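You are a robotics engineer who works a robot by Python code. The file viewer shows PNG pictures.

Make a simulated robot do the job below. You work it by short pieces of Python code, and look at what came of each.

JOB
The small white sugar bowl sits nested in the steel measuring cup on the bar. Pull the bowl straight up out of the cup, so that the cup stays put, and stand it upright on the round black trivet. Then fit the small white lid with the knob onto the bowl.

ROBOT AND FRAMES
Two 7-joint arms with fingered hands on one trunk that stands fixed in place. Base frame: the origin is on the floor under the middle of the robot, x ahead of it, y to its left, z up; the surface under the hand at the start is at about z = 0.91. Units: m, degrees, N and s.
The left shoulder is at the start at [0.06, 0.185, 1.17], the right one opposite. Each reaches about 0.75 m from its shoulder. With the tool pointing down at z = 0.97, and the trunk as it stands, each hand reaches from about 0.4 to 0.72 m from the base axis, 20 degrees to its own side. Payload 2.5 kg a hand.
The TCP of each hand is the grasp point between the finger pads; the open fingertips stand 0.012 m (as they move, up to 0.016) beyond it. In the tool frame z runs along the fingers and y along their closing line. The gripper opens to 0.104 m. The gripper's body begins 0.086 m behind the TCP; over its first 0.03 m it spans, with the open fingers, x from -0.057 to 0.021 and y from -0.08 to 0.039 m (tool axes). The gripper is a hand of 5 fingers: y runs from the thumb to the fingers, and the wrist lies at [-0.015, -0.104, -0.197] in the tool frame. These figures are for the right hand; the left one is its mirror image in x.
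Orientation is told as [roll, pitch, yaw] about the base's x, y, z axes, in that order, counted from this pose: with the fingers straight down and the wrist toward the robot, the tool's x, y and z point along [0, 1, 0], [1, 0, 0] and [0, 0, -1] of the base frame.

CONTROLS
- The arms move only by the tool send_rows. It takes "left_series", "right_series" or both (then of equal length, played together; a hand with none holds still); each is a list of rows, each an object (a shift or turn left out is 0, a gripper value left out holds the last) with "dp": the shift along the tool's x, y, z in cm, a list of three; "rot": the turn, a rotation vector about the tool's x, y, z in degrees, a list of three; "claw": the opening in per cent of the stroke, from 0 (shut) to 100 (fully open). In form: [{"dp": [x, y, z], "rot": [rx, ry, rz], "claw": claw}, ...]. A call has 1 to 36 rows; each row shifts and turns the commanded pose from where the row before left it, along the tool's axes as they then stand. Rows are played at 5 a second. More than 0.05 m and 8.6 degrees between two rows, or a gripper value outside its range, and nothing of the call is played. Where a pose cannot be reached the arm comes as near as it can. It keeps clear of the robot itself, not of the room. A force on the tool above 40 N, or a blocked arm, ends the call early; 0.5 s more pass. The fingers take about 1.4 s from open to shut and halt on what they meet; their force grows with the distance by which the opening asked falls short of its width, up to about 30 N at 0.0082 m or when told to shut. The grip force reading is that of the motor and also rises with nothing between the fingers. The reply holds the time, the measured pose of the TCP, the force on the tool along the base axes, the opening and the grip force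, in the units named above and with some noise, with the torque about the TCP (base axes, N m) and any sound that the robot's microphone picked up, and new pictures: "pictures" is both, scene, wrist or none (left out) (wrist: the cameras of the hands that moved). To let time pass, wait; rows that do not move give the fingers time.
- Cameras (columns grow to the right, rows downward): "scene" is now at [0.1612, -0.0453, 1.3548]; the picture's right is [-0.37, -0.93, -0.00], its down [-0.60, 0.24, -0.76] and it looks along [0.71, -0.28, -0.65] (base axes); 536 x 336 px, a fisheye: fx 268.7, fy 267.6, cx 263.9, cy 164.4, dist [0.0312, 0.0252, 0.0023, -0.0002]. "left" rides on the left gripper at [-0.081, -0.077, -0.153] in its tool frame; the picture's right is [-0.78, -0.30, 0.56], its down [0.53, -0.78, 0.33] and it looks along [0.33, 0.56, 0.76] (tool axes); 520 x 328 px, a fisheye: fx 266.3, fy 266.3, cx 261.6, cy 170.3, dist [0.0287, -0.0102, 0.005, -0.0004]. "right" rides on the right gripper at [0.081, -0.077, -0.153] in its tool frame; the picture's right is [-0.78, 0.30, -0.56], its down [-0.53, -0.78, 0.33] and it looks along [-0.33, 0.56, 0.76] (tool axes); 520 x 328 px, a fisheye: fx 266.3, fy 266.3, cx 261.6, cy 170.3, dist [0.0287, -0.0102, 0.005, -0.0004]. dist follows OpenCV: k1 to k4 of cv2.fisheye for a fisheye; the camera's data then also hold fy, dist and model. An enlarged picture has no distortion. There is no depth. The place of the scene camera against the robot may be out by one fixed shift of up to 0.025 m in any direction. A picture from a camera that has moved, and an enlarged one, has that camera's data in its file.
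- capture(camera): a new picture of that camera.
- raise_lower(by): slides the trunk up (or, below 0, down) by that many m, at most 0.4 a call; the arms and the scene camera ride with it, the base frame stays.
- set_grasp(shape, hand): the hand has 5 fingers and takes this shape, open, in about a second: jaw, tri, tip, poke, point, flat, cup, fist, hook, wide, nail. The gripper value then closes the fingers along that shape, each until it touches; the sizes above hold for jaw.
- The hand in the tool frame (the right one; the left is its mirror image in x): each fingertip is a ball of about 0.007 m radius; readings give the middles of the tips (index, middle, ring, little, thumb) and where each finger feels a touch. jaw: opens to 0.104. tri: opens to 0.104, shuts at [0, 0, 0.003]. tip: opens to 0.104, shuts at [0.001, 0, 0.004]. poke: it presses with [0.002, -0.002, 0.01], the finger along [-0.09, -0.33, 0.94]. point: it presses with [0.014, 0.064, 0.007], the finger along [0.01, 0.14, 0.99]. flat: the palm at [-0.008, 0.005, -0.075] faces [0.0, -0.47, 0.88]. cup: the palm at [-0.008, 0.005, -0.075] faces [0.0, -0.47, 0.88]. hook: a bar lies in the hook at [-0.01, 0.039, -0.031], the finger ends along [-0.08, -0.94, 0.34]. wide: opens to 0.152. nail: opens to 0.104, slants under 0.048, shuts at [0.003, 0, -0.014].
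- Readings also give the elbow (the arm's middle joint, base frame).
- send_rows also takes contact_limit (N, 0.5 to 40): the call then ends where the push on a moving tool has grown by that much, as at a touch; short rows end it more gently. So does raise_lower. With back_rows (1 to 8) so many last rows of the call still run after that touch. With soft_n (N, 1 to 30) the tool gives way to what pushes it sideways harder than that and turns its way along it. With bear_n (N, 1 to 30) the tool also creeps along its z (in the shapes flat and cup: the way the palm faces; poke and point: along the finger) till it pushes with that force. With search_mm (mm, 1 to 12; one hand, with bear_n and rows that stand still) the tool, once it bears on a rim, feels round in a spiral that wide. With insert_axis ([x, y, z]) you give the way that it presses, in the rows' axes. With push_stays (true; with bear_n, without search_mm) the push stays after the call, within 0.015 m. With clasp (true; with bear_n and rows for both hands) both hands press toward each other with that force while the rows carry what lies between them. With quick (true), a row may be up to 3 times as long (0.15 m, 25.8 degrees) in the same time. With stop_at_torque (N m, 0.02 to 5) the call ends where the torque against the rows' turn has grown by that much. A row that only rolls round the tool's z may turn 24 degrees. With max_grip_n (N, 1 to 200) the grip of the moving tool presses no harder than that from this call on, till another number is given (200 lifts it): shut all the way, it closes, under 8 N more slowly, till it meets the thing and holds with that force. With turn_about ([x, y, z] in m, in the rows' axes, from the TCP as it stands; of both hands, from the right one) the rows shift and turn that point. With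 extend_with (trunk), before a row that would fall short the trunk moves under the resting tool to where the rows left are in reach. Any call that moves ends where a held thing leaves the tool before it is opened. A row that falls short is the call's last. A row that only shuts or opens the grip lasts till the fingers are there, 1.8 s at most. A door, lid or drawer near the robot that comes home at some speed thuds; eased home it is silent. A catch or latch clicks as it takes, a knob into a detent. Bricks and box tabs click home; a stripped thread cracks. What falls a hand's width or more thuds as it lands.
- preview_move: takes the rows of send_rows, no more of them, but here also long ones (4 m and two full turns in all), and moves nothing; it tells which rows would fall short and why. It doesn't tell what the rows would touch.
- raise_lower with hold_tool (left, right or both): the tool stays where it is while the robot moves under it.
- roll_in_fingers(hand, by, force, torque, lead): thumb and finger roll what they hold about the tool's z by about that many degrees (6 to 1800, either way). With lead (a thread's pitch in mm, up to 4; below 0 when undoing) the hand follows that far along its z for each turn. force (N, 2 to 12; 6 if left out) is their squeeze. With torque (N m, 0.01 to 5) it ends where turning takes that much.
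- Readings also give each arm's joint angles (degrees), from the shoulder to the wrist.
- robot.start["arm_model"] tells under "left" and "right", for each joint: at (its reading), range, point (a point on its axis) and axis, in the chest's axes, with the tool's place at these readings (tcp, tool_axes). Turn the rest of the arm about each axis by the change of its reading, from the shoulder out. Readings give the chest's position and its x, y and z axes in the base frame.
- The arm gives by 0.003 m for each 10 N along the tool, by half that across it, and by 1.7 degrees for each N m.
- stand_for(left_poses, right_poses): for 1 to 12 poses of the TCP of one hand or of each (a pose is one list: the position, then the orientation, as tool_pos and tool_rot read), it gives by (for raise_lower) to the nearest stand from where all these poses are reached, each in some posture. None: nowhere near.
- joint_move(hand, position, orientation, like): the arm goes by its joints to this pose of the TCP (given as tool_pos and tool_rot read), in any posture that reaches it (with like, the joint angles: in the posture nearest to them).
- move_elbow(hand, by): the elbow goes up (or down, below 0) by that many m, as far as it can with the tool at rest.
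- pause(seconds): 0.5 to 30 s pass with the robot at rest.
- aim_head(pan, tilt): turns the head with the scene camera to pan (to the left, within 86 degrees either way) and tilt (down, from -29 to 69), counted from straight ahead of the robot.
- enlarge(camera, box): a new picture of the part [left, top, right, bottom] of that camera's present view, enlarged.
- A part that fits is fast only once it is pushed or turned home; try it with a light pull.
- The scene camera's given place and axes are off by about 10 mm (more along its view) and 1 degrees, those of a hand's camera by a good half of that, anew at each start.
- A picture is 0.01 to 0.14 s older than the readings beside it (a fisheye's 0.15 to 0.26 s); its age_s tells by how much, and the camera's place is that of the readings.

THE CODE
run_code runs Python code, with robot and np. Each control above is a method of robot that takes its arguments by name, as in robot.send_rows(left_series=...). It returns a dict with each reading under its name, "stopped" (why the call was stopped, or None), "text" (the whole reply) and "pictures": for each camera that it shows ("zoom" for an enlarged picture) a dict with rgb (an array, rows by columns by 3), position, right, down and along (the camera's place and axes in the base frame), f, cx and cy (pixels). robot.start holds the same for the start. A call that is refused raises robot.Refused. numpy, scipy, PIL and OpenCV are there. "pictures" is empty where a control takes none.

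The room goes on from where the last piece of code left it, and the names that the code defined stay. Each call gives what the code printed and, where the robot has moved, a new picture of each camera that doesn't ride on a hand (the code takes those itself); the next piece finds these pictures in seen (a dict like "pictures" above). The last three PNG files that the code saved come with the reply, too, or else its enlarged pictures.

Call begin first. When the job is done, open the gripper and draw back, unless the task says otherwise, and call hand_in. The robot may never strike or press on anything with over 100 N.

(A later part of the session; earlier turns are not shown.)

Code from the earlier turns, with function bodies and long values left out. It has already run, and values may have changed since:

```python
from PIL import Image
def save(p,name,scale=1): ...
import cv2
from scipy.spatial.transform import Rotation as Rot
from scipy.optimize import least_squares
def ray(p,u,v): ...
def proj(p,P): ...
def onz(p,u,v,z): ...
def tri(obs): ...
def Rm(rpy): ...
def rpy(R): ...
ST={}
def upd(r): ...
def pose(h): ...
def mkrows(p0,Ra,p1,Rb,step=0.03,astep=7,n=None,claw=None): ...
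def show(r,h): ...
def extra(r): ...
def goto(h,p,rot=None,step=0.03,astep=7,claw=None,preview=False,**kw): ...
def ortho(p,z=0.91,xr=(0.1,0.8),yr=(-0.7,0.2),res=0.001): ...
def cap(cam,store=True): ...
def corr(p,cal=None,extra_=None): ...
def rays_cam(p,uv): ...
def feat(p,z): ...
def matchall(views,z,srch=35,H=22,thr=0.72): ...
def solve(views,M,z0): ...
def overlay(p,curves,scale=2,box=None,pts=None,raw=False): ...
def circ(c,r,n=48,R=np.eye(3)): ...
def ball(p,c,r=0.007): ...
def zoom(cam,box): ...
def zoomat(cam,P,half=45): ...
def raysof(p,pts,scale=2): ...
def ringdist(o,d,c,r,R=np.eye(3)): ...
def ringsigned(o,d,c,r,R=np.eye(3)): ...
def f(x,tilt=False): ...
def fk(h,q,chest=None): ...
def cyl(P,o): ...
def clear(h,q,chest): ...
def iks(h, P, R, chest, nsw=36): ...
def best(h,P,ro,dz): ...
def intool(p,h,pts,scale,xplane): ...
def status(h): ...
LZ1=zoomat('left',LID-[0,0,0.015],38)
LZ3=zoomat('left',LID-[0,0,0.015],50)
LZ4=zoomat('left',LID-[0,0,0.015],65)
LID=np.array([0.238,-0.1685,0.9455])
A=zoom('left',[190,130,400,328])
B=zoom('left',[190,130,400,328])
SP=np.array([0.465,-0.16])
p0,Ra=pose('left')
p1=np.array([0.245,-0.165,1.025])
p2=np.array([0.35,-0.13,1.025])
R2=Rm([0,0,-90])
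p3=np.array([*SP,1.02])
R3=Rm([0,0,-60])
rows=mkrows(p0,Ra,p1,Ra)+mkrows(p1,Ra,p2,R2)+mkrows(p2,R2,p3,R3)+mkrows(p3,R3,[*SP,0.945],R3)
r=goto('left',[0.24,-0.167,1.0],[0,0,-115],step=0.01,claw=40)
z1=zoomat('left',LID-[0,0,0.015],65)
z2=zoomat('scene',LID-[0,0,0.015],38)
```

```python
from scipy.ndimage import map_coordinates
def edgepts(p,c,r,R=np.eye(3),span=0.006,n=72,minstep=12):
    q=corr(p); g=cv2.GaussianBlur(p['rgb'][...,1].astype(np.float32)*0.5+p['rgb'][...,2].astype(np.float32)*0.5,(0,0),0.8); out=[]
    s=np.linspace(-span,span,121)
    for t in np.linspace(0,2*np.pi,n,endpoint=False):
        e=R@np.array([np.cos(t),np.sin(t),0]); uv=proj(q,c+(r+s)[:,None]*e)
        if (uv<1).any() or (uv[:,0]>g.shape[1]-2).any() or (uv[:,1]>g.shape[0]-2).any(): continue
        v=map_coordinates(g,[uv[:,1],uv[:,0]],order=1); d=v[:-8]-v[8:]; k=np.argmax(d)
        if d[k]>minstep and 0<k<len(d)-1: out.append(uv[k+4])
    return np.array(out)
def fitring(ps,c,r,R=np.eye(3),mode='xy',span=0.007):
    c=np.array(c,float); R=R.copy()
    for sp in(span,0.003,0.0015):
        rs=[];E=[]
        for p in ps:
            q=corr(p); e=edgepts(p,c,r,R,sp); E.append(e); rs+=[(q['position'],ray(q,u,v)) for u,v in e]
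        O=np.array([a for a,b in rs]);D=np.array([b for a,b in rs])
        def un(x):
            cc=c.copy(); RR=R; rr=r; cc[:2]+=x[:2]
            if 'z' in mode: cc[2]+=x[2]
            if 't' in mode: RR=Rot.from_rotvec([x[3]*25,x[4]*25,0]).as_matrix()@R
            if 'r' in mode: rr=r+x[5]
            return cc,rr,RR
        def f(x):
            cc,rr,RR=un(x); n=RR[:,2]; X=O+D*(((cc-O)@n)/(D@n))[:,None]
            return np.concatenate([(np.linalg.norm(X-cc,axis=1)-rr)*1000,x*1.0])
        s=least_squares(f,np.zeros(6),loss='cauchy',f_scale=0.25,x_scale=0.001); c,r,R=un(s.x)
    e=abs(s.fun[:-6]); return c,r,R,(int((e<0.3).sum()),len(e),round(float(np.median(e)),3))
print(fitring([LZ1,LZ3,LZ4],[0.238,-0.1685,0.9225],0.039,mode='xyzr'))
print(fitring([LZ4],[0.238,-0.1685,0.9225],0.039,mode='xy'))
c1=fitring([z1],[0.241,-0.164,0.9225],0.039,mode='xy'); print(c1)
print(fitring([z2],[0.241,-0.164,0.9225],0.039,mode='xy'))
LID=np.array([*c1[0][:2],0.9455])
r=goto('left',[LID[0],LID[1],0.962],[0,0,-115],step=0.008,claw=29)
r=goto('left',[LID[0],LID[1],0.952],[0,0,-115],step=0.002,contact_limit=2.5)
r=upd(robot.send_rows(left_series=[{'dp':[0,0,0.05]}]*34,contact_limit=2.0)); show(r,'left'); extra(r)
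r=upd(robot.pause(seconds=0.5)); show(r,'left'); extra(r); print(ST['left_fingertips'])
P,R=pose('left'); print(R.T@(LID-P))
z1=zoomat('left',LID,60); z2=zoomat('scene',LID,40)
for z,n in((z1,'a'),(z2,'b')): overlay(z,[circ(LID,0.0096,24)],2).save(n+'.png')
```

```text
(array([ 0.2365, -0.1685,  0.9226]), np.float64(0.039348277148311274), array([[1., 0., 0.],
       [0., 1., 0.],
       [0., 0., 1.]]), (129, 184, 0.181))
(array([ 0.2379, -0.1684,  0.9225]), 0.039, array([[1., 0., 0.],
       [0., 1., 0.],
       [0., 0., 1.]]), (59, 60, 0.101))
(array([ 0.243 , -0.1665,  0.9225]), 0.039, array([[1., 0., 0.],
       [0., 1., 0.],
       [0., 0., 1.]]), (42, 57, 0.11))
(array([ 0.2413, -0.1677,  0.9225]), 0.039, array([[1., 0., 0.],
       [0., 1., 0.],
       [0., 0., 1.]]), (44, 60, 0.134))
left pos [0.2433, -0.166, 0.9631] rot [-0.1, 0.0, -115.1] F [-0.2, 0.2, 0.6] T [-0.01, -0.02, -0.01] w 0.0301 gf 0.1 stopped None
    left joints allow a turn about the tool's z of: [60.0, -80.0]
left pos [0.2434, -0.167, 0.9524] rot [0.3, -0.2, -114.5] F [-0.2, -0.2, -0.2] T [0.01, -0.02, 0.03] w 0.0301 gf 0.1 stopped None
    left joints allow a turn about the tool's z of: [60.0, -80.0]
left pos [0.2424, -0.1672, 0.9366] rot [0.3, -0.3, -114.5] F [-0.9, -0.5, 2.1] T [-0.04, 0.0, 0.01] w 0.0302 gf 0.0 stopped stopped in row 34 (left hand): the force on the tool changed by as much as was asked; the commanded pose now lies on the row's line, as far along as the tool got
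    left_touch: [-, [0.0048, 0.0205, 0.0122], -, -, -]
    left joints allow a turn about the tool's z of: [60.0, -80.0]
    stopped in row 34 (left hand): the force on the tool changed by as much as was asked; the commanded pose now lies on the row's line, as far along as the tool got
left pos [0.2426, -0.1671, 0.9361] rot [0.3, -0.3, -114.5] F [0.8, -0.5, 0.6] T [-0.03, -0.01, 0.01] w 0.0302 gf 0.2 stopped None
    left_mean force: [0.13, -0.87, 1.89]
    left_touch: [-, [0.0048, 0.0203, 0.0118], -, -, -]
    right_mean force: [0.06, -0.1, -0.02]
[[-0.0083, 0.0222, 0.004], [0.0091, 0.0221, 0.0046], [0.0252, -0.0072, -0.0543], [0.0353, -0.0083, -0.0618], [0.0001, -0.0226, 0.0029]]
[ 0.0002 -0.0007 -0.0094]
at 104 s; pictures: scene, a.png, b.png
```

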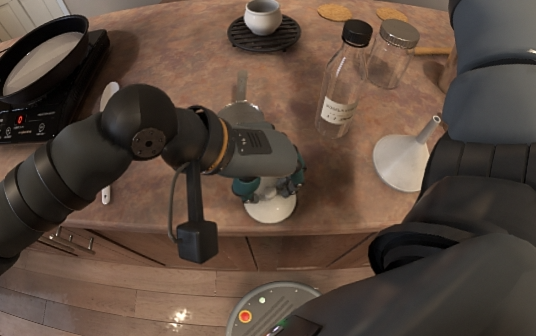

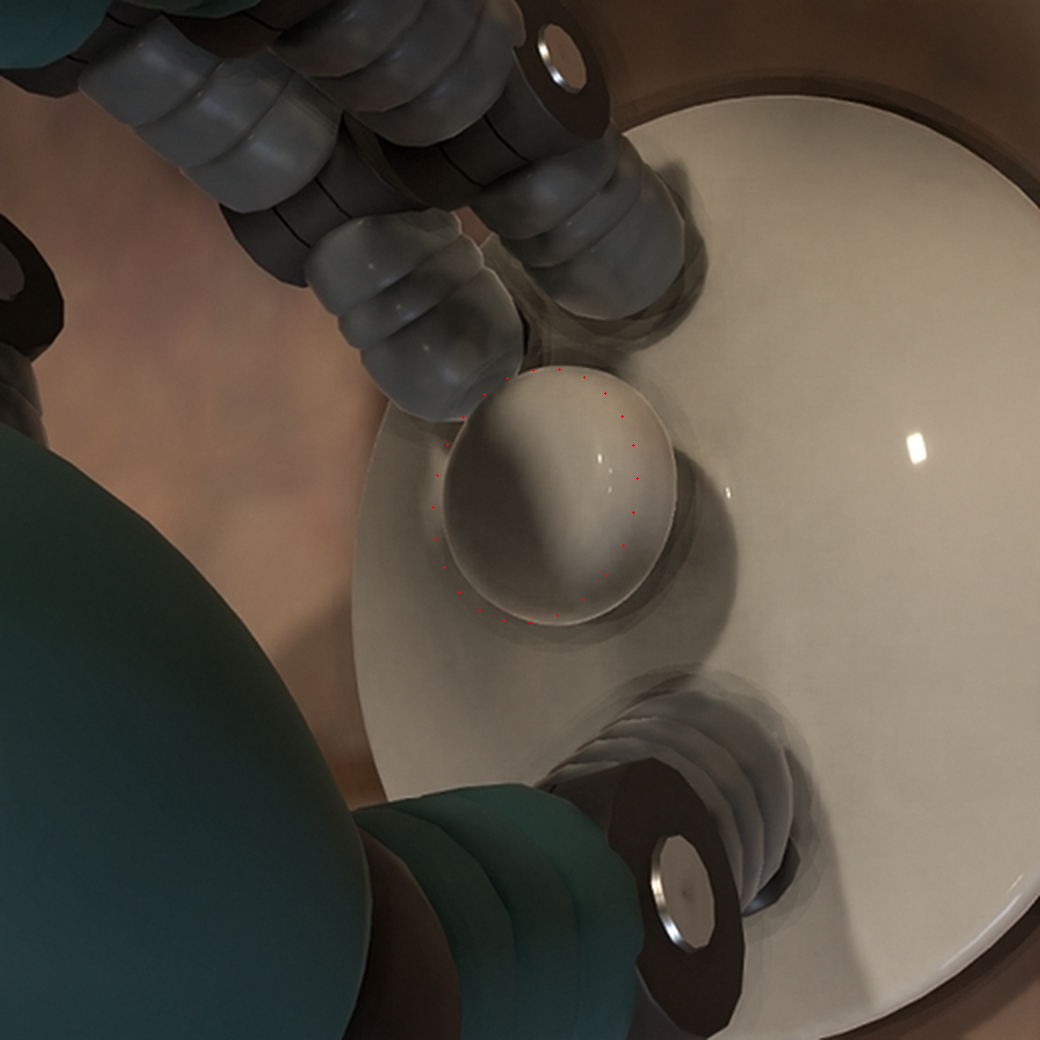

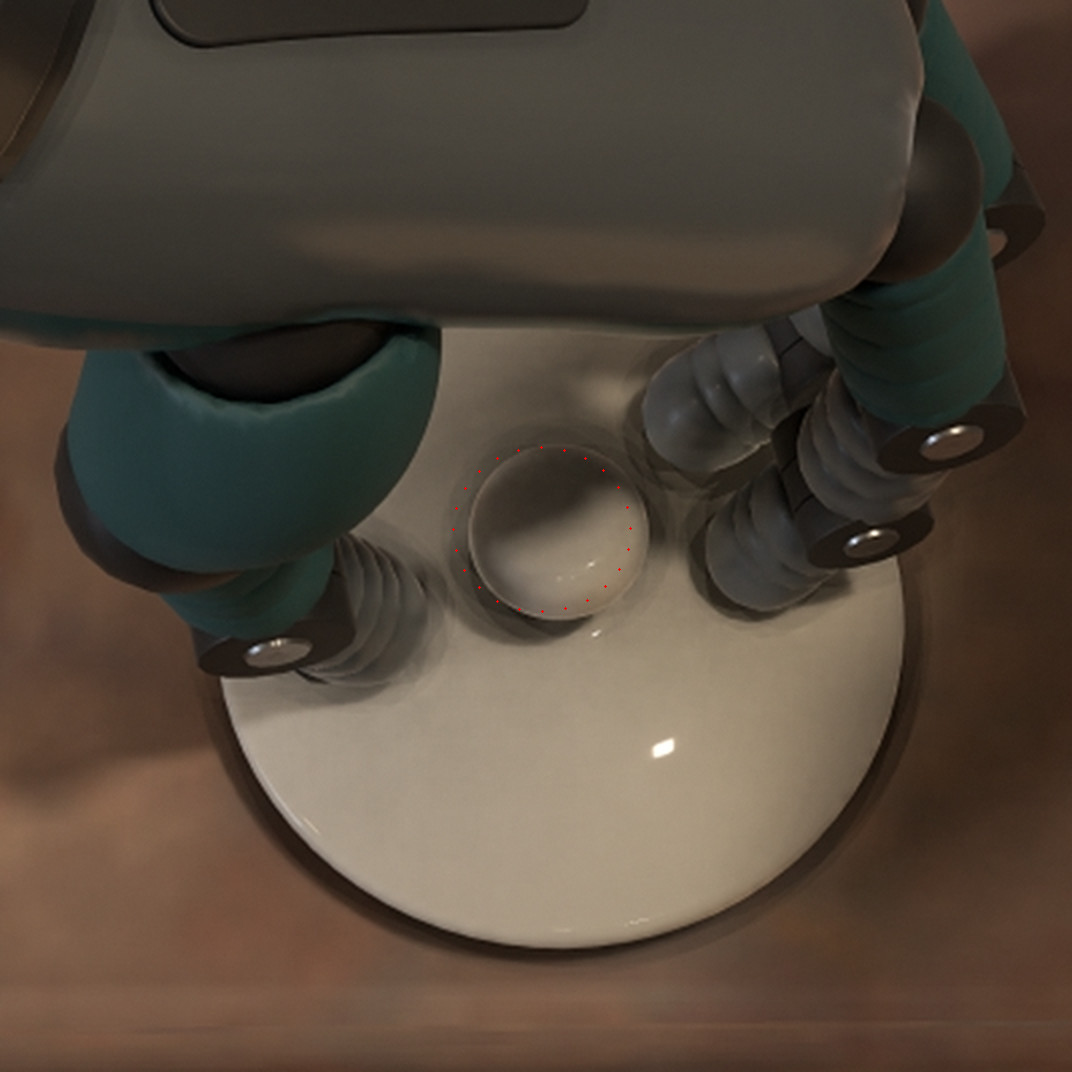

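```python
r=upd(robot.send_rows(left_series=[{'dp':[-0.03,0,-0.16]}]*2+[{}]*2)); show(r,'left')
r=upd(robot.send_rows(left_series=[{'claw':0},{},{},{},{}],max_grip_n=7)); show(r,'left'); extra(r); print(ST['left_fingertips'])
GL=pose('left')
A=zoom('left',[190,130,400,328])
r=upd(robot.send_rows(left_series=[{'dp':[0,0,-0.15]}]*4+[{}]*4)); show(r,'left'); extra(r)
B=zoom('left',[190,130,400,328])
r=upd(robot.pause(seconds=4)); show(r,'left'); extra(r); print(ST['left_fingertips'])
C=zoom('left',[190,130,400,328])
Image.fromarray(np.hstack([A['rgb'],B['rgb'],C['rgb']])).save('a.png')
save(zoomat('scene',LID,40),'b.png',1.5)
for z in(A,B,C): print(fitring([z],[LID[0],LID[1],0.9225+(0 if z is A else 0.006)],0.039,mode='xy')[::3])
```

```text
left pos [0.243, -0.1668, 0.9402] rot [0.3, -0.2, -114.5] F [-1.6, -0.3, -0.3] T [-0.01, -0.02, 0.01] w 0.0302 gf 0.1 stopped None
left pos [0.2429, -0.1669, 0.9406] rot [0.3, -0.3, -114.5] F [0.9, 1.0, 1.9] T [-0.03, -0.05, -0.01] w 0.0098 gf 7.2 stopped None
    left_mean force: [0.04, -0.42, 0.83]
    left_touch: [[-0.0055, 0.0052, 0.0023], [0.0052, 0.004, 0.0079], -, -, [-0.0002, -0.0136, 0.0015]]
    right_mean force: [0.07, -0.09, 0.02]
    left joints allow a turn about the tool's z of: [60.0, -80.0]
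[[-0.0085, 0.0086, 0.0037], [0.0089, 0.0069, 0.0039], [0.025, -0.0064, -0.0623], [0.0365, -0.008, -0.0673], [0.0002, -0.0193, 0.0023]]
left pos [0.2415, -0.1657, 0.945] rot [0.3, -0.2, -114.5] F [-0.5, 0.2, -1.0] T [0.01, -0.03, -0.02] w 0.0094 gf 7.2 stopped None
    left_mean force: [0.14, 0.09, -0.39]
    left_touch: [[-0.0066, 0.0054, 0.0024], [0.0048, 0.0044, 0.0046], -, -, [0.0004, -0.0121, 0.0022]]
    right_mean force: [-0.27, -0.05, 0.12]
    left joints allow a turn about the tool's z of: [60.0, -80.0]
left pos [0.2415, -0.1657, 0.9449] rot [0.3, -0.2, -114.5] F [0.5, 0.6, -0.1] T [0.02, 0.0, -0.01] w 0.0113 gf 7.0 stopped None
    left_mean force: [-0.06, -0.11, -0.6]
    left_touch: [[-0.0057, 0.0071, 0.0019], [0.0048, 0.0042, 0.0052], -, -, [-0.0002, -0.0118, 0.0017]]
    right_mean force: [-0.06, 0.06, 0.03]
[[-0.0102, 0.0107, 0.004], [0.0083, 0.0079, 0.0039], [0.0246, -0.0044, -0.0655], [0.0366, -0.0051, -0.0717], [-0.0001, -0.0186, 0.003]]
(array([ 0.2416, -0.1623,  0.9225]), (39, 45, 0.058))
(array([ 0.2404, -0.1623,  0.9285]), (41, 45, 0.152))
(array([ 0.2403, -0.1624,  0.9285]), (23, 45, 0.293))
at 113 s; pictures: scene, a.png, b.png
```

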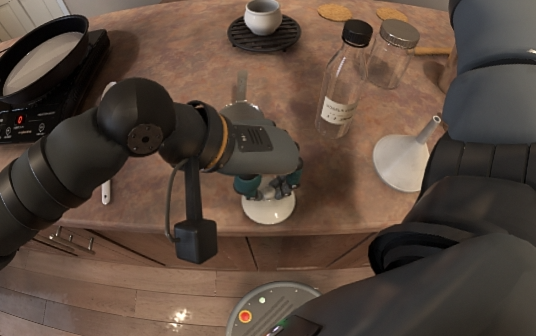

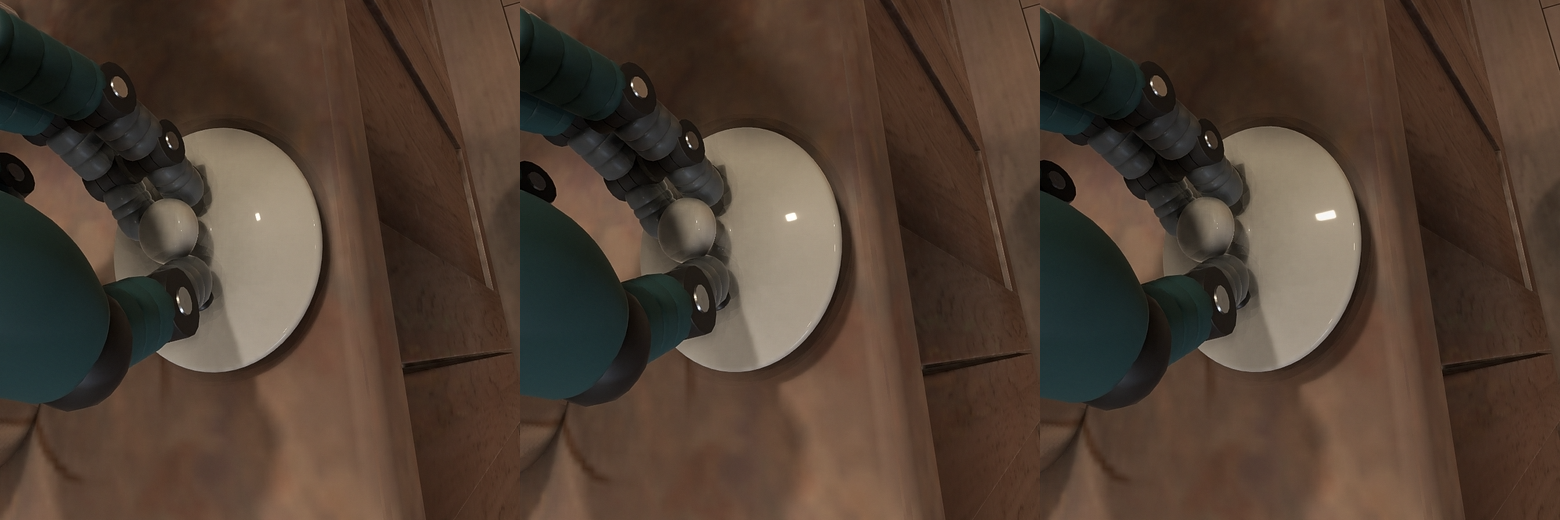

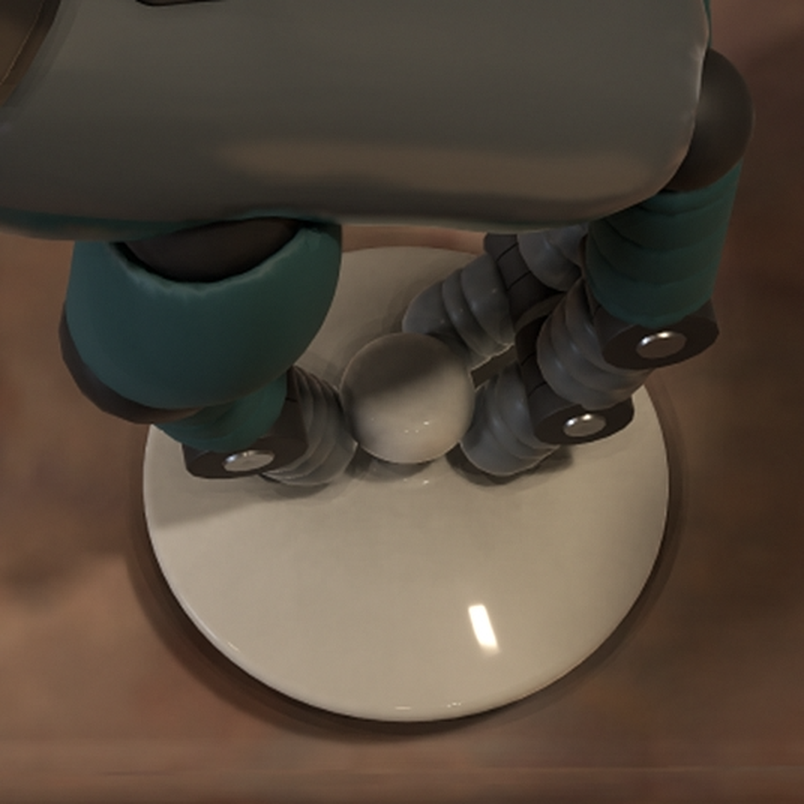

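```python
def tiltof(R): n=R[:,2]; return np.degrees(np.arctan2(n[:2],n[2]))
def lidpose(h,ps,guess=None,dz=-0.018):
    P,R=pose(h)
    c,Rl=(P+R@np.array([0,-0.004,-dz]),np.eye(3)) if guess is None else guess
    c,r_,Rl,q=fitring(ps,c,0.0392,Rl,mode='xyzt'); print('lid c',c,'tool',R.T@(c-P),'tilt',tiltof(Rl),'n tool',R.T@Rl[:,2],q); return c,Rl
for z in(A,B,C): lidpose('left',[z])
ims=[]
for k in range(3):
    if k<2: r=upd(robot.send_rows(left_series=[{'dp':[0,0,-0.15]}]*2+[{}]*2))
    r=upd(robot.pause(seconds=3)); show(r,'left'); extra(r); print(ST['left_fingertips'])
    C=zoom('left',[190,130,400,328]); ims.append(C['rgb']); lidpose('left',[C])
Image.fromarray(np.hstack(ims)).save('a.png')
save(zoomat('scene',LID,40),'b.png',1.5)
```

```text
lid c [ 0.2418 -0.1627  0.9226] tool [-0.0011 -0.0029  0.0223] tilt [-0.4939  1.0638] n tool [-0.0103 -0.0098 -0.9999] (45, 45, 0.026)
lid c [ 0.2403 -0.1623  0.9277] tool [-0.0026 -0.0027  0.0172] tilt [ 1.7194 -2.1974] n tool [ 0.0484  0.0259 -0.9985] (45, 45, 0.033)
lid c [ 0.2399 -0.1619  0.9281] tool [-0.0032 -0.0029  0.0167] tilt [ 2.9063 -3.9308] n tool [ 0.0796  0.0448 -0.9958] (46, 46, 0.034)
left pos [0.2432, -0.1665, 0.9479] rot [0.3, -0.2, -114.5] F [-0.6, -0.1, -0.7] T [0.01, 0.01, 0.03] w 0.0088 gf 6.9 stopped None
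    left_mean force: [0.03, -0.07, -0.49]
    left_touch: [[-0.0062, 0.0058, 0.0019], [0.0049, 0.0051, 0.0036], -, -, [-0.0002, -0.0133, 0.002]]
    right_mean force: [-0.05, 0.03, 0.0]
[[-0.0078, 0.0095, 0.0041], [0.0083, 0.0079, 0.0039], [0.0246, -0.0044, -0.0655], [0.0366, -0.0051, -0.0717], [-0.0001, -0.0186, 0.003]]
lid c [ 0.2426 -0.1612  0.9312] tool [-0.0028 -0.0046  0.0167] tilt [ 0.767 -2.815] n tool [ 0.0378  0.0426 -0.9984] (46, 47, 0.039)
left pos [0.2431, -0.1668, 0.9519] rot [0.3, -0.2, -114.5] F [-0.1, -0.7, -0.5] T [0.0, 0.0, -0.01] w 0.0111 gf 5.1 stopped None
    left_mean force: [-0.01, -0.05, -0.73]
    left_touch: [[-0.0064, 0.0055, 0.0023], [0.0036, 0.0054, 0.0041], -, -, [-0.0001, -0.0128, 0.0026]]
    right_mean force: [-0.02, -0.05, -0.09]
[[-0.0075, 0.0103, 0.0043], [0.0085, 0.0088, 0.0039], [0.0253, -0.0052, -0.0634], [0.0367, -0.0054, -0.0707], [-0.0002, -0.0177, 0.003]]
lid c [ 0.242  -0.1618  0.9347] tool [-0.0032 -0.0041  0.0172] tilt [ 1.6471 -3.1899] n tool [ 0.0544  0.0422 -0.9976] (46, 46, 0.032)
left pos [0.2431, -0.1668, 0.9519] rot [0.3, -0.2, -114.5] F [-0.2, -0.6, -1.2] T [0.01, -0.03, 0.02] w 0.011 gf 4.8 stopped None
    left_mean force: [-0.11, 0.07, -0.68]
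    left_touch: [[-0.0062, 0.006, 0.0021], [0.0047, 0.0044, 0.0041], -, -, [0.0001, -0.0133, 0.0031]]
    right_mean force: [-0.08, 0.09, -0.07]
[[-0.0075, 0.0103, 0.0043], [0.0085, 0.0088, 0.0039], [0.0253, -0.0052, -0.0634], [0.0367, -0.0071, -0.0698], [0.0015, -0.0194, 0.0029]]
lid c [ 0.2425 -0.1616  0.9348] tool [-0.0028 -0.0045  0.0171] tilt [ 1.0831 -3.7741] n tool [ 0.0497  0.0555 -0.9972] (46, 46, 0.042)
at 124 s; pictures: scene, a.png, b.png
```

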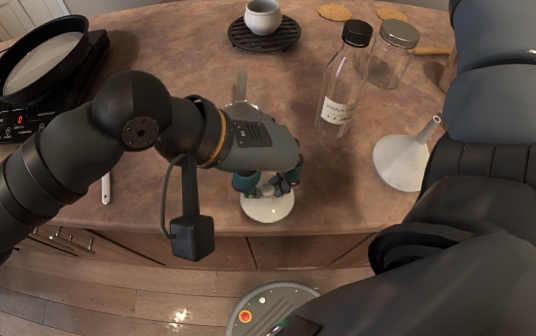

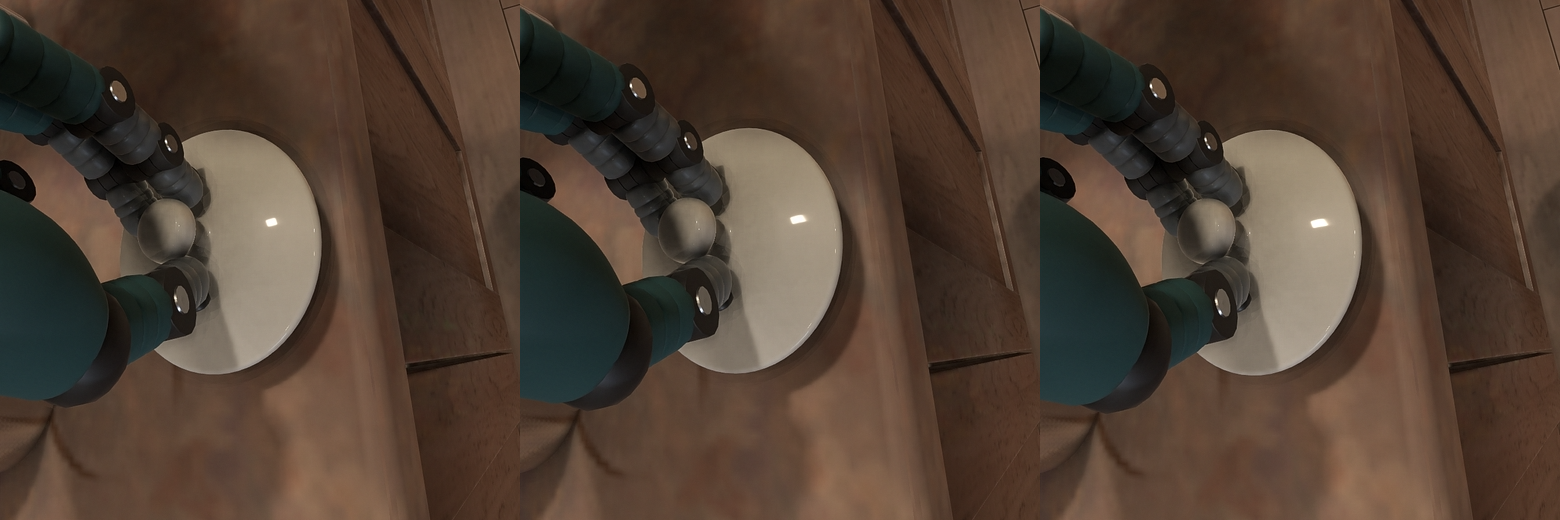

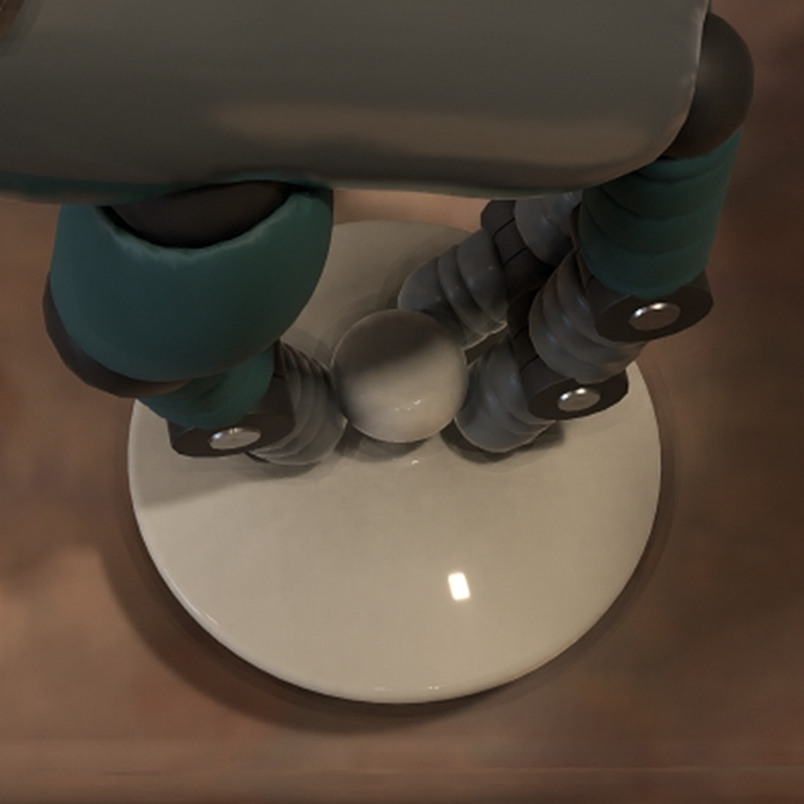

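```python
SP=np.array([0.472,-0.15])
way=[([0.29,-0.11,0.955],[0,0,-100]),([0.40,-0.10,0.955],[0,0,-72]),([*SP,0.955],[0,0,-58])]
p0,Ra=pose('left'); rows=[]
for p,ro in way+[([*SP,0.938],[0,0,-58])]: rows+=mkrows(p0,Ra,p,Rm(ro)); p0,Ra=np.array(p),Rm(ro)
r=robot.preview_move(left_series=rows); print(r['text'])
if r['text'].startswith('every row'):
    for p,ro in way:
        r=goto('left',p,ro,step=0.008,astep=2.5); status('left')
        upd(robot.pause(seconds=0.5)); C=zoom('left',[190,130,400,328]); 
        if r['stopped']: break
        LP=lidpose('left',[C])
        if abs((pose('left')[0]-LP[0])[2]-0.017)>0.003: print('moved in grip'); break
    save(C,'a.png',1.5); upd(robot.aim_head(pan=-25,tilt=48))
```

```text
every row is in reach
left fingertips at the last pose, as now bent (base frame): [[0.47, -0.164, 0.934], [0.482, -0.153, 0.934], [0.49, -0.134, 1.002], [0.499, -0.126, 1.007], [0.462, -0.134, 0.935]]
left pos [0.2876, -0.1101, 0.9539] rot [-0.2, 0.2, -100.4] F [-0.3, 0.2, -1.0] T [0.02, 0.02, 0.0] w 0.0097 gf 7.1 stopped None
    left_touch: [[-0.0054, 0.0048, 0.0027], [0.0052, 0.0052, 0.0039], -, -, [0.0007, -0.0124, 0.0013]]
    left joints allow a turn about the tool's z of: [110.0, -130.0]
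left q [80.2, 17.3, -83.9, 113.1, 86.5, -59.7, -6.4] elbow [0.3215, 0.2471, 1.127] chest [0.0044, -0.0007, 1.169] clear (np.float64(0.001947029385334663), 'cup', 4)
lid c [ 0.288  -0.105   0.9372] tool [-0.0006 -0.0055  0.0168] tilt [ 2.0462 -3.4968] n tool [ 0.0426  0.05   -0.9978] (42, 42, 0.05)
left pos [0.4009, -0.1, 0.9567] rot [0.1, -0.3, -72.2] F [-0.5, -0.2, -0.5] T [-0.03, 0.0, -0.02] w 0.0095 gf 7.1 stopped None
    left_touch: [[-0.0061, 0.0058, 0.0021], [0.0045, 0.0054, 0.0037], -, -, [-0.0002, -0.0134, 0.0017]]
    left joints allow a turn about the tool's z of: [90.0, -130.0]
left q [81.0, 19.1, -83.5, 100.8, 75.9, -58.1, 10.3] elbow [0.3194, 0.2541, 1.1337] chest [0.0048, -0.0029, 1.1738] clear (np.float64(0.02851064441343647), 'cup', 4)
lid c [ 0.3986 -0.0966  0.9386] tool [-0.0014 -0.0039  0.0182] tilt [ 4.9105 -0.9018] n tool [ 0.0784  0.0463 -0.9958] (47, 48, 0.047)
left pos [0.4735, -0.1488, 0.9552] rot [0.0, 0.0, -57.8] F [0.4, 0.0, -0.8] T [0.03, 0.0, -0.01] w 0.0095 gf 6.3 stopped None
    left_touch: [[-0.0056, 0.0058, 0.002], [0.0049, 0.0049, 0.0054], -, -, [0.0, -0.0128, 0.0015]]
    left joints allow a turn about the tool's z of: [50.0, -80.0]
left q [83.4, 4.7, -84.8, 77.6, 72.0, -57.3, 17.4] elbow [0.3259, 0.1896, 1.1446] chest [0.0038, -0.0031, 1.1723] clear (np.float64(0.07813341757251198), 'cup', 2)
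lid c [ 0.4693 -0.1465  0.9356] tool [-0.0009 -0.0053  0.0192] tilt [5.5307 0.2248] n tool [ 0.0836  0.0481 -0.9953] (40, 41, 0.036)
at 135 s; pictures: scene, a.png
```

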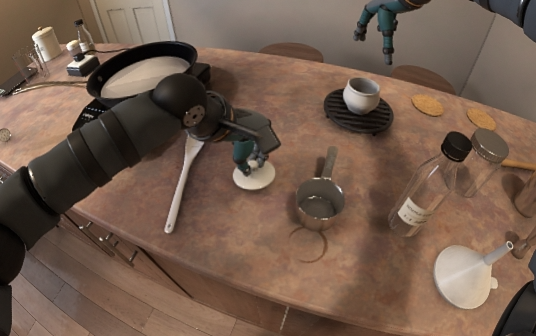

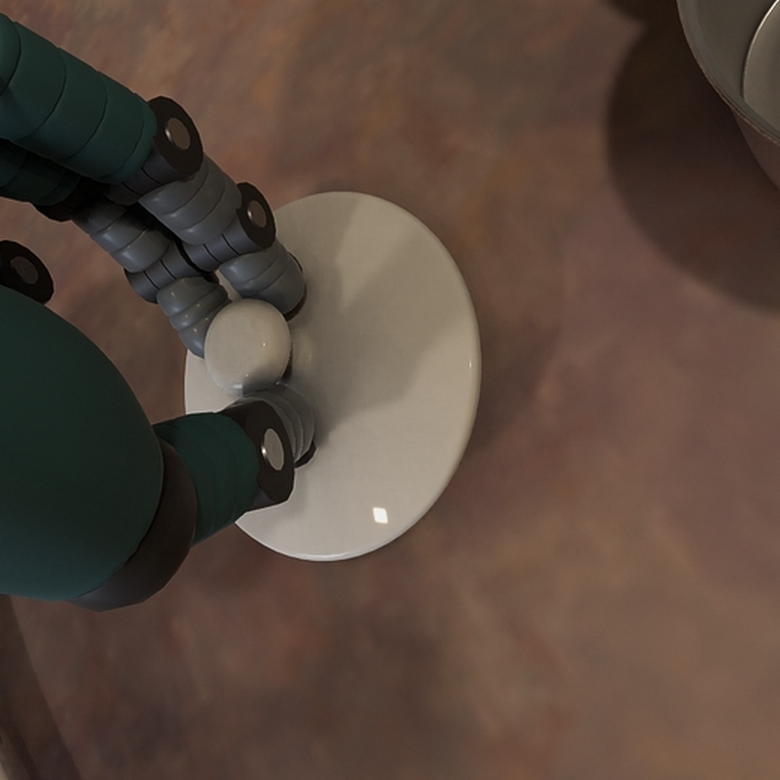

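```python
r=upd(robot.send_rows(left_series=[{'dp':[0,0,0.15]}]*5+[{'dp':[0,0,0.07]}]*18,contact_limit=2.5)); show(r,'left'); extra(r)
r=upd(robot.pause(seconds=0.6)); show(r,'left'); extra(r)
C=zoom('left',[190,130,400,328]); LP=lidpose('left',[C])
if r['left_mean force'][2]>-0.2:
    r=upd(robot.send_rows(left_series=[{'claw':c} for c in(14,18,23,30,36)]+[{}]*2)); show(r,'left'); extra(r)
    r=upd(robot.send_rows(left_series=[{'dp':[0,0,-0.5]}]*4+[{'dp':[0,0,-1.5]}]*4)); show(r,'left')
    upd(robot.pause(seconds=0.5)); C=zoomat('left',[*SP,0.925],60); save(C,'a.png',1.5)
    L2=fitring([C],[LP[0][0],LP[0][1],0.9225],0.0392,mode='xyz'); print(L2[0],L2[3])
```

```text
left pos [0.4724, -0.1484, 0.9402] rot [0.0, 0.0, -57.8] F [-0.4, -0.4, 0.6] T [0.0, -0.04, -0.02] w 0.0094 gf 7.2 stopped stopped in row 17 (left hand): the force on the tool changed by as much as was asked; the commanded pose now lies on the row's line, as far along as the tool got
    left_touch: [[-0.0066, 0.0052, 0.0023], [0.0045, 0.0048, 0.0082], -, -, [0.0005, -0.0129, 0.0028]]
    left joints allow a turn about the tool's z of: [50.0, -80.0]
    stopped in row 17 (left hand): the force on the tool changed by as much as was asked; the commanded pose now lies on the row's line, as far along as the tool got
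left pos [0.4724, -0.1484, 0.9403] rot [0.0, 0.0, -57.8] F [0.1, 0.0, 0.5] T [-0.02, 0.0, 0.01] w 0.0094 gf 7.0 stopped None
    left_mean force: [0.37, -0.75, 0.49]
    left_touch: [[-0.0057, 0.0054, 0.0021], [0.0052, 0.0047, 0.0079], -, -, [0.0002, -0.0129, 0.002]]
    right_mean force: [0.12, -0.02, -0.16]
lid c [ 0.4687 -0.1466  0.9247] tool [-0.0022 -0.0035  0.0156] tilt [2.6364 0.1529] n tool [ 0.0403  0.0223 -0.9989] (50, 50, 0.047)
left pos [0.472, -0.1487, 0.9397] rot [0.0, 0.1, -57.8] F [-0.7, -0.8, -0.1] T [0.01, 0.0, 0.0] w 0.0339 gf 0.1 stopped None
    left_mean force: [0.02, -0.02, -0.05]
    right_mean force: [0.02, 0.18, 0.06]
    left joints allow a turn about the tool's z of: [50.0, -80.0]
left pos [0.473, -0.1498, 1.0199] rot [0.0, 0.1, -57.8] F [0.9, -0.1, -0.7] T [0.01, -0.01, 0.01] w 0.0339 gf 0.1 stopped None
[ 0.4703 -0.1466  0.9216] (72, 72, 0.04)
at 145 s; pictures: scene, a.png
```

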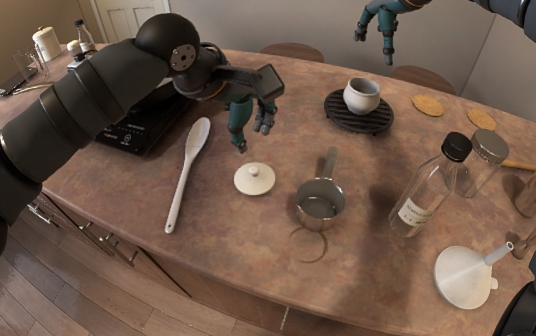

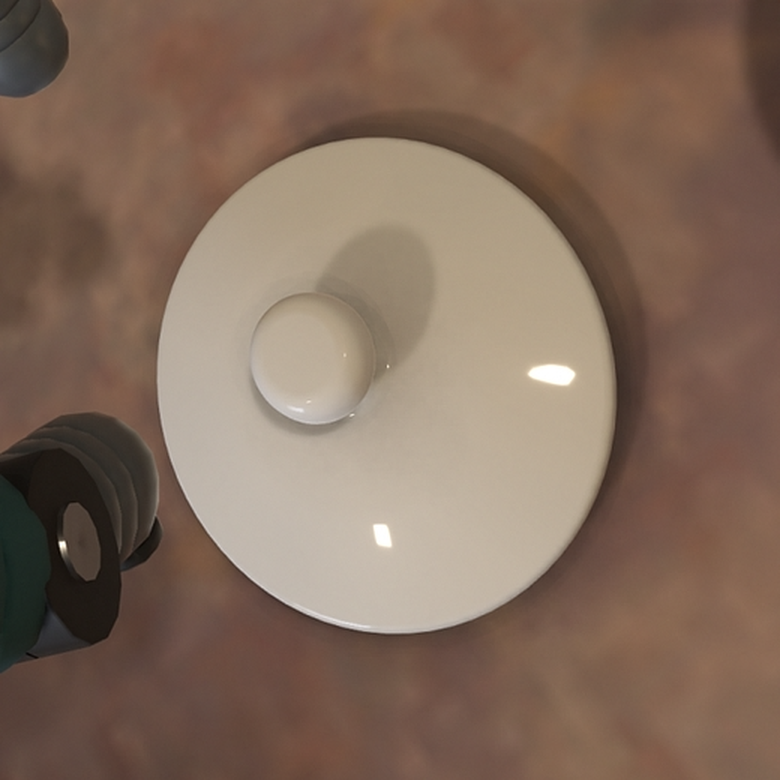

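```python
r=goto('left',[0.42,-0.02,1.08],[0,0,-58],step=0.025); r=goto('left',[0.36,0.10,1.09],[0,0,-58],step=0.025); status('left')
LID=np.array([0.4712,-0.1465,0.942])
p0,Ra=pose('right'); R1=Rm([0,0,5]); p1=np.array([LID[0],LID[1],1.05])
r=robot.preview_move(right_series=mkrows(p0,Ra,p1,R1)+mkrows(p1,R1,[LID[0],LID[1],0.935],R1)); print(r['text'])
if r['text'].startswith('every row'):
    r=goto('right',[0.50,-0.30,1.09],[0,0,-3],step=0.025); status('right')
    r=goto('right',p1,R1,step=0.025,claw=34); status('right')
    r=goto('right',[LID[0],LID[1],0.99],R1,step=0.015); status('right')
    upd(robot.pause(seconds=0.5)); C=zoomat('right',[*SP,0.925],60)
    L3=fitring([C],[LID[0],LID[1],0.9215],0.0392,mode='xyz'); print(L3[0],L3[3]); overlay(C,[circ(L3[0],0.0392)],1.5).save('a.png')
```

```text
left pos [0.4222, -0.0183, 1.0793] rot [0.0, 0.0, -57.7] F [0.4, 0.1, 0.8] T [-0.01, 0.01, -0.02] w 0.0339 gf 0.0 stopped None
    left joints allow a turn about the tool's z of: [100.0, -150.0]
left pos [0.3579, 0.0988, 1.0899] rot [0.0, -0.1, -58.2] F [-0.2, 0.2, -0.1] T [-0.01, 0.04, 0.03] w 0.0339 gf 0.0 stopped None
    left joints allow a turn about the tool's z of: [180.0, -190.0]
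left q [90.8, 59.5, -62.6, 125.4, 100.3, -75.8, 10.7] elbow [0.2136, 0.411, 1.1852] chest [0.0043, -0.0005, 1.1747] clear (np.float64(0.2407586285804274), 'cup', 4)
every row is in reach
right fingertips at the last pose, as now bent (base frame): [[0.529, -0.131, 0.931], [0.531, -0.149, 0.93], [0.466, -0.171, 0.989], [0.466, -0.182, 0.996], [0.412, -0.151, 0.932]]
right pos [0.5, -0.2985, 1.0905] rot [-0.1, -0.1, -3.2] F [0.6, 0.0, -0.1] T [-0.03, 0.0, 0.03] w 0.1036 gf 0.1 stopped None
    right joints allow a turn about the tool's z of: [90.0, -90.0]
right q [-26.0, 127.7, 26.4, 99.2, 101.1, -48.4, 36.4] elbow [0.1524, -0.3929, 1.3191] chest [0.0036, -0.0005, 1.1724] clear (np.float64(0.13051222907765736), 'bottle', 1)
right pos [0.469, -0.145, 1.0503] rot [0.2, -0.1, 5.3] F [-1.1, -0.6, -0.8] T [0.0, 0.0, 0.02] w 0.0332 gf 0.0 stopped None
    right joints allow a turn about the tool's z of: [50.0, -100.0]
right q [-40.2, 137.1, 45.1, 116.2, 83.1, -50.4, 67.4] elbow [0.2063, -0.3597, 1.3203] chest [0.004, 0.0002, 1.1727] clear (np.float64(0.08175831478845337), 'cup', 4)
right pos [0.4727, -0.1493, 0.9893] rot [-0.1, 0.1, 4.8] F [-0.5, 0.8, -0.1] T [-0.03, 0.01, 0.01] w 0.0345 gf 0.0 stopped None
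    right joints allow a turn about the tool's z of: [40.0, -20.0]
right q [-48.2, 138.1, 41.1, 117.6, 68.8, -45.7, 78.2] elbow [0.2279, -0.3557, 1.3005] chest [0.0041, -0.0, 1.1727] clear (np.float64(0.03465551063689762), 'cup', 4)
[ 0.4698 -0.1468  0.9246] (57, 57, 0.065)
at 155 s; pictures: scene, a.png
```

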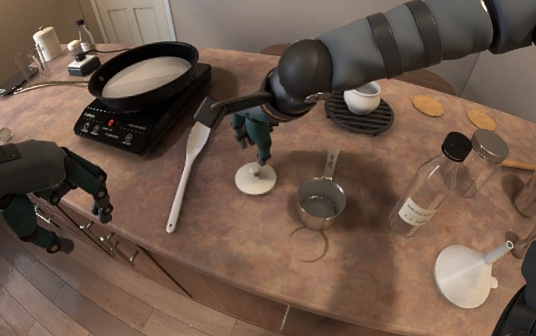

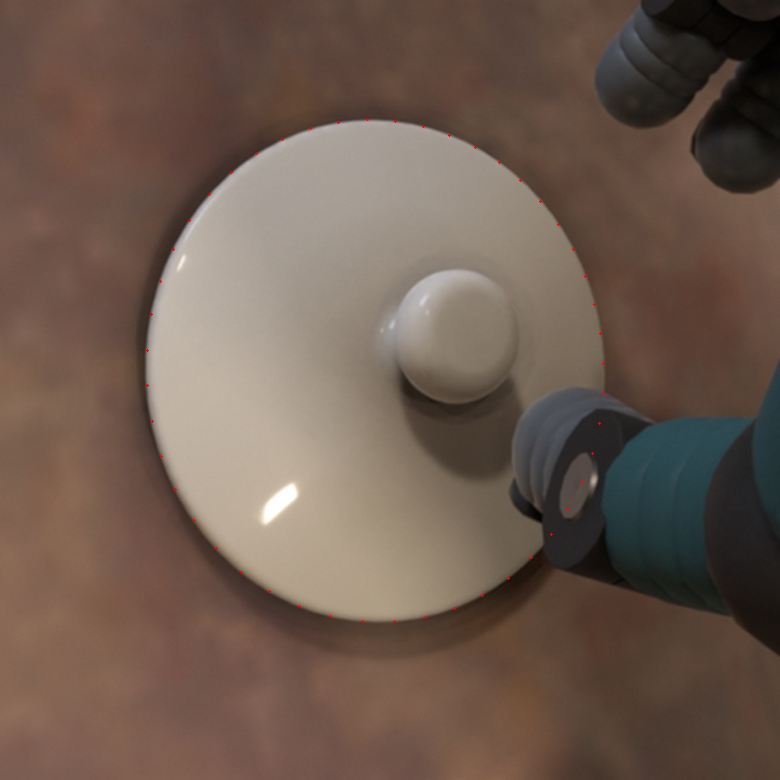

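```python
LID=np.array([0.4712,-0.1478,0.942])
r=goto('right',[LID[0],LID[1],0.962],[0,0,0],step=0.008,claw=29); status('right')
r=goto('right',[LID[0],LID[1],0.947],[0,0,0],step=0.002,contact_limit=2.5); status('right')
r=upd(robot.send_rows(right_series=[{'dp':[0,0,0.06]}]*28,contact_limit=2.0)); show(r,'right'); extra(r)
r=upd(robot.pause(seconds=0.5)); show(r,'right'); extra(r); print(ST['right_fingertips'])
P,R=pose('right'); print(R.T@(LID-P))
z1=zoomat('right',LID,75); z2=zoomat('scene',LID,32); z3=zoomat('left',LID,35)
print(fitring([z1],[LID[0],LID[1],0.9215],0.0392,mode='xyzt'))
for z,n in((z1,'a'),(z2,'b'),(z3,'c')): overlay(z,[circ(LID,0.0096,24)],1.6).save(n+'.png')
```

```text
right pos [0.4713, -0.1487, 0.9616] rot [-0.2, -0.1, 0.2] F [-0.3, -0.3, 0.6] T [0.01, 0.02, 0.02] w 0.0306 gf 0.1 stopped None
    right joints allow a turn about the tool's z of: [30.0, -30.0]
right q [-53.1, 140.2, 41.1, 118.5, 60.7, -48.5, 89.9] elbow [0.2424, -0.3456, 1.2895] chest [0.0042, 0.0001, 1.1727] clear (np.float64(0.03163592780205736), 'cup', 4)
right pos [0.4723, -0.1478, 0.9456] rot [0.1, 0.4, -0.2] F [0.2, -0.4, -0.5] T [0.02, 0.0, -0.01] w 0.0307 gf 0.1 stopped None
    right joints allow a turn about the tool's z of: [30.0, -30.0]
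right q [-55.9, 141.1, 40.9, 117.4, 58.4, -48.0, 92.1] elbow [0.2497, -0.3434, 1.2774] chest [0.0041, 0.0001, 1.1727] clear (np.float64(0.03352735872944897), 'cup', 4)
right pos [0.4718, -0.1466, 0.9346] rot [0.1, 0.3, -0.2] F [-0.7, -0.7, 1.6] T [0.0, -0.03, -0.02] w 0.0297 gf 0.1 stopped stopped in row 20 (right hand): the force on the tool changed by as much as was asked; the commanded pose now lies on the row's line, as far along as the tool got
    right_touch: [-, [-0.0046, 0.0197, 0.0126], -, -, -]
    right joints allow a turn about the tool's z of: [20.0, -30.0]
    stopped in row 20 (right hand): the force on the tool changed by as much as was asked; the commanded pose now lies on the row's line, as far along as the tool got
right pos [0.4717, -0.1466, 0.9345] rot [0.1, 0.3, -0.2] F [-0.2, -0.5, 1.4] T [-0.02, -0.03, -0.01] w 0.0302 gf 0.0 stopped None
    left_mean force: [0.03, -0.26, 0.3]
    right_mean force: [-0.01, -0.68, 2.05]
    right_touch: [-, [-0.0037, 0.0201, 0.0117], -, -, -]
[[0.0087, 0.0219, 0.0033], [-0.0095, 0.0228, 0.0046], [-0.0254, -0.0069, -0.0552], [-0.037, -0.0081, -0.0614], [0.0003, -0.0224, 0.0027]]
[-0.0012 -0.0005 -0.0075]
(array([ 0.4698, -0.1479,  0.9237]), 0.0392, array([[ 1.    ,  0.0001, -0.0078],
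       [ 0.0001,  0.9998,  0.0174],
       [ 0.0078, -0.0174,  0.9998]]), (37, 37, 0.027))
at 164 s; pictures: scene, a.png, b.png, c.png
```

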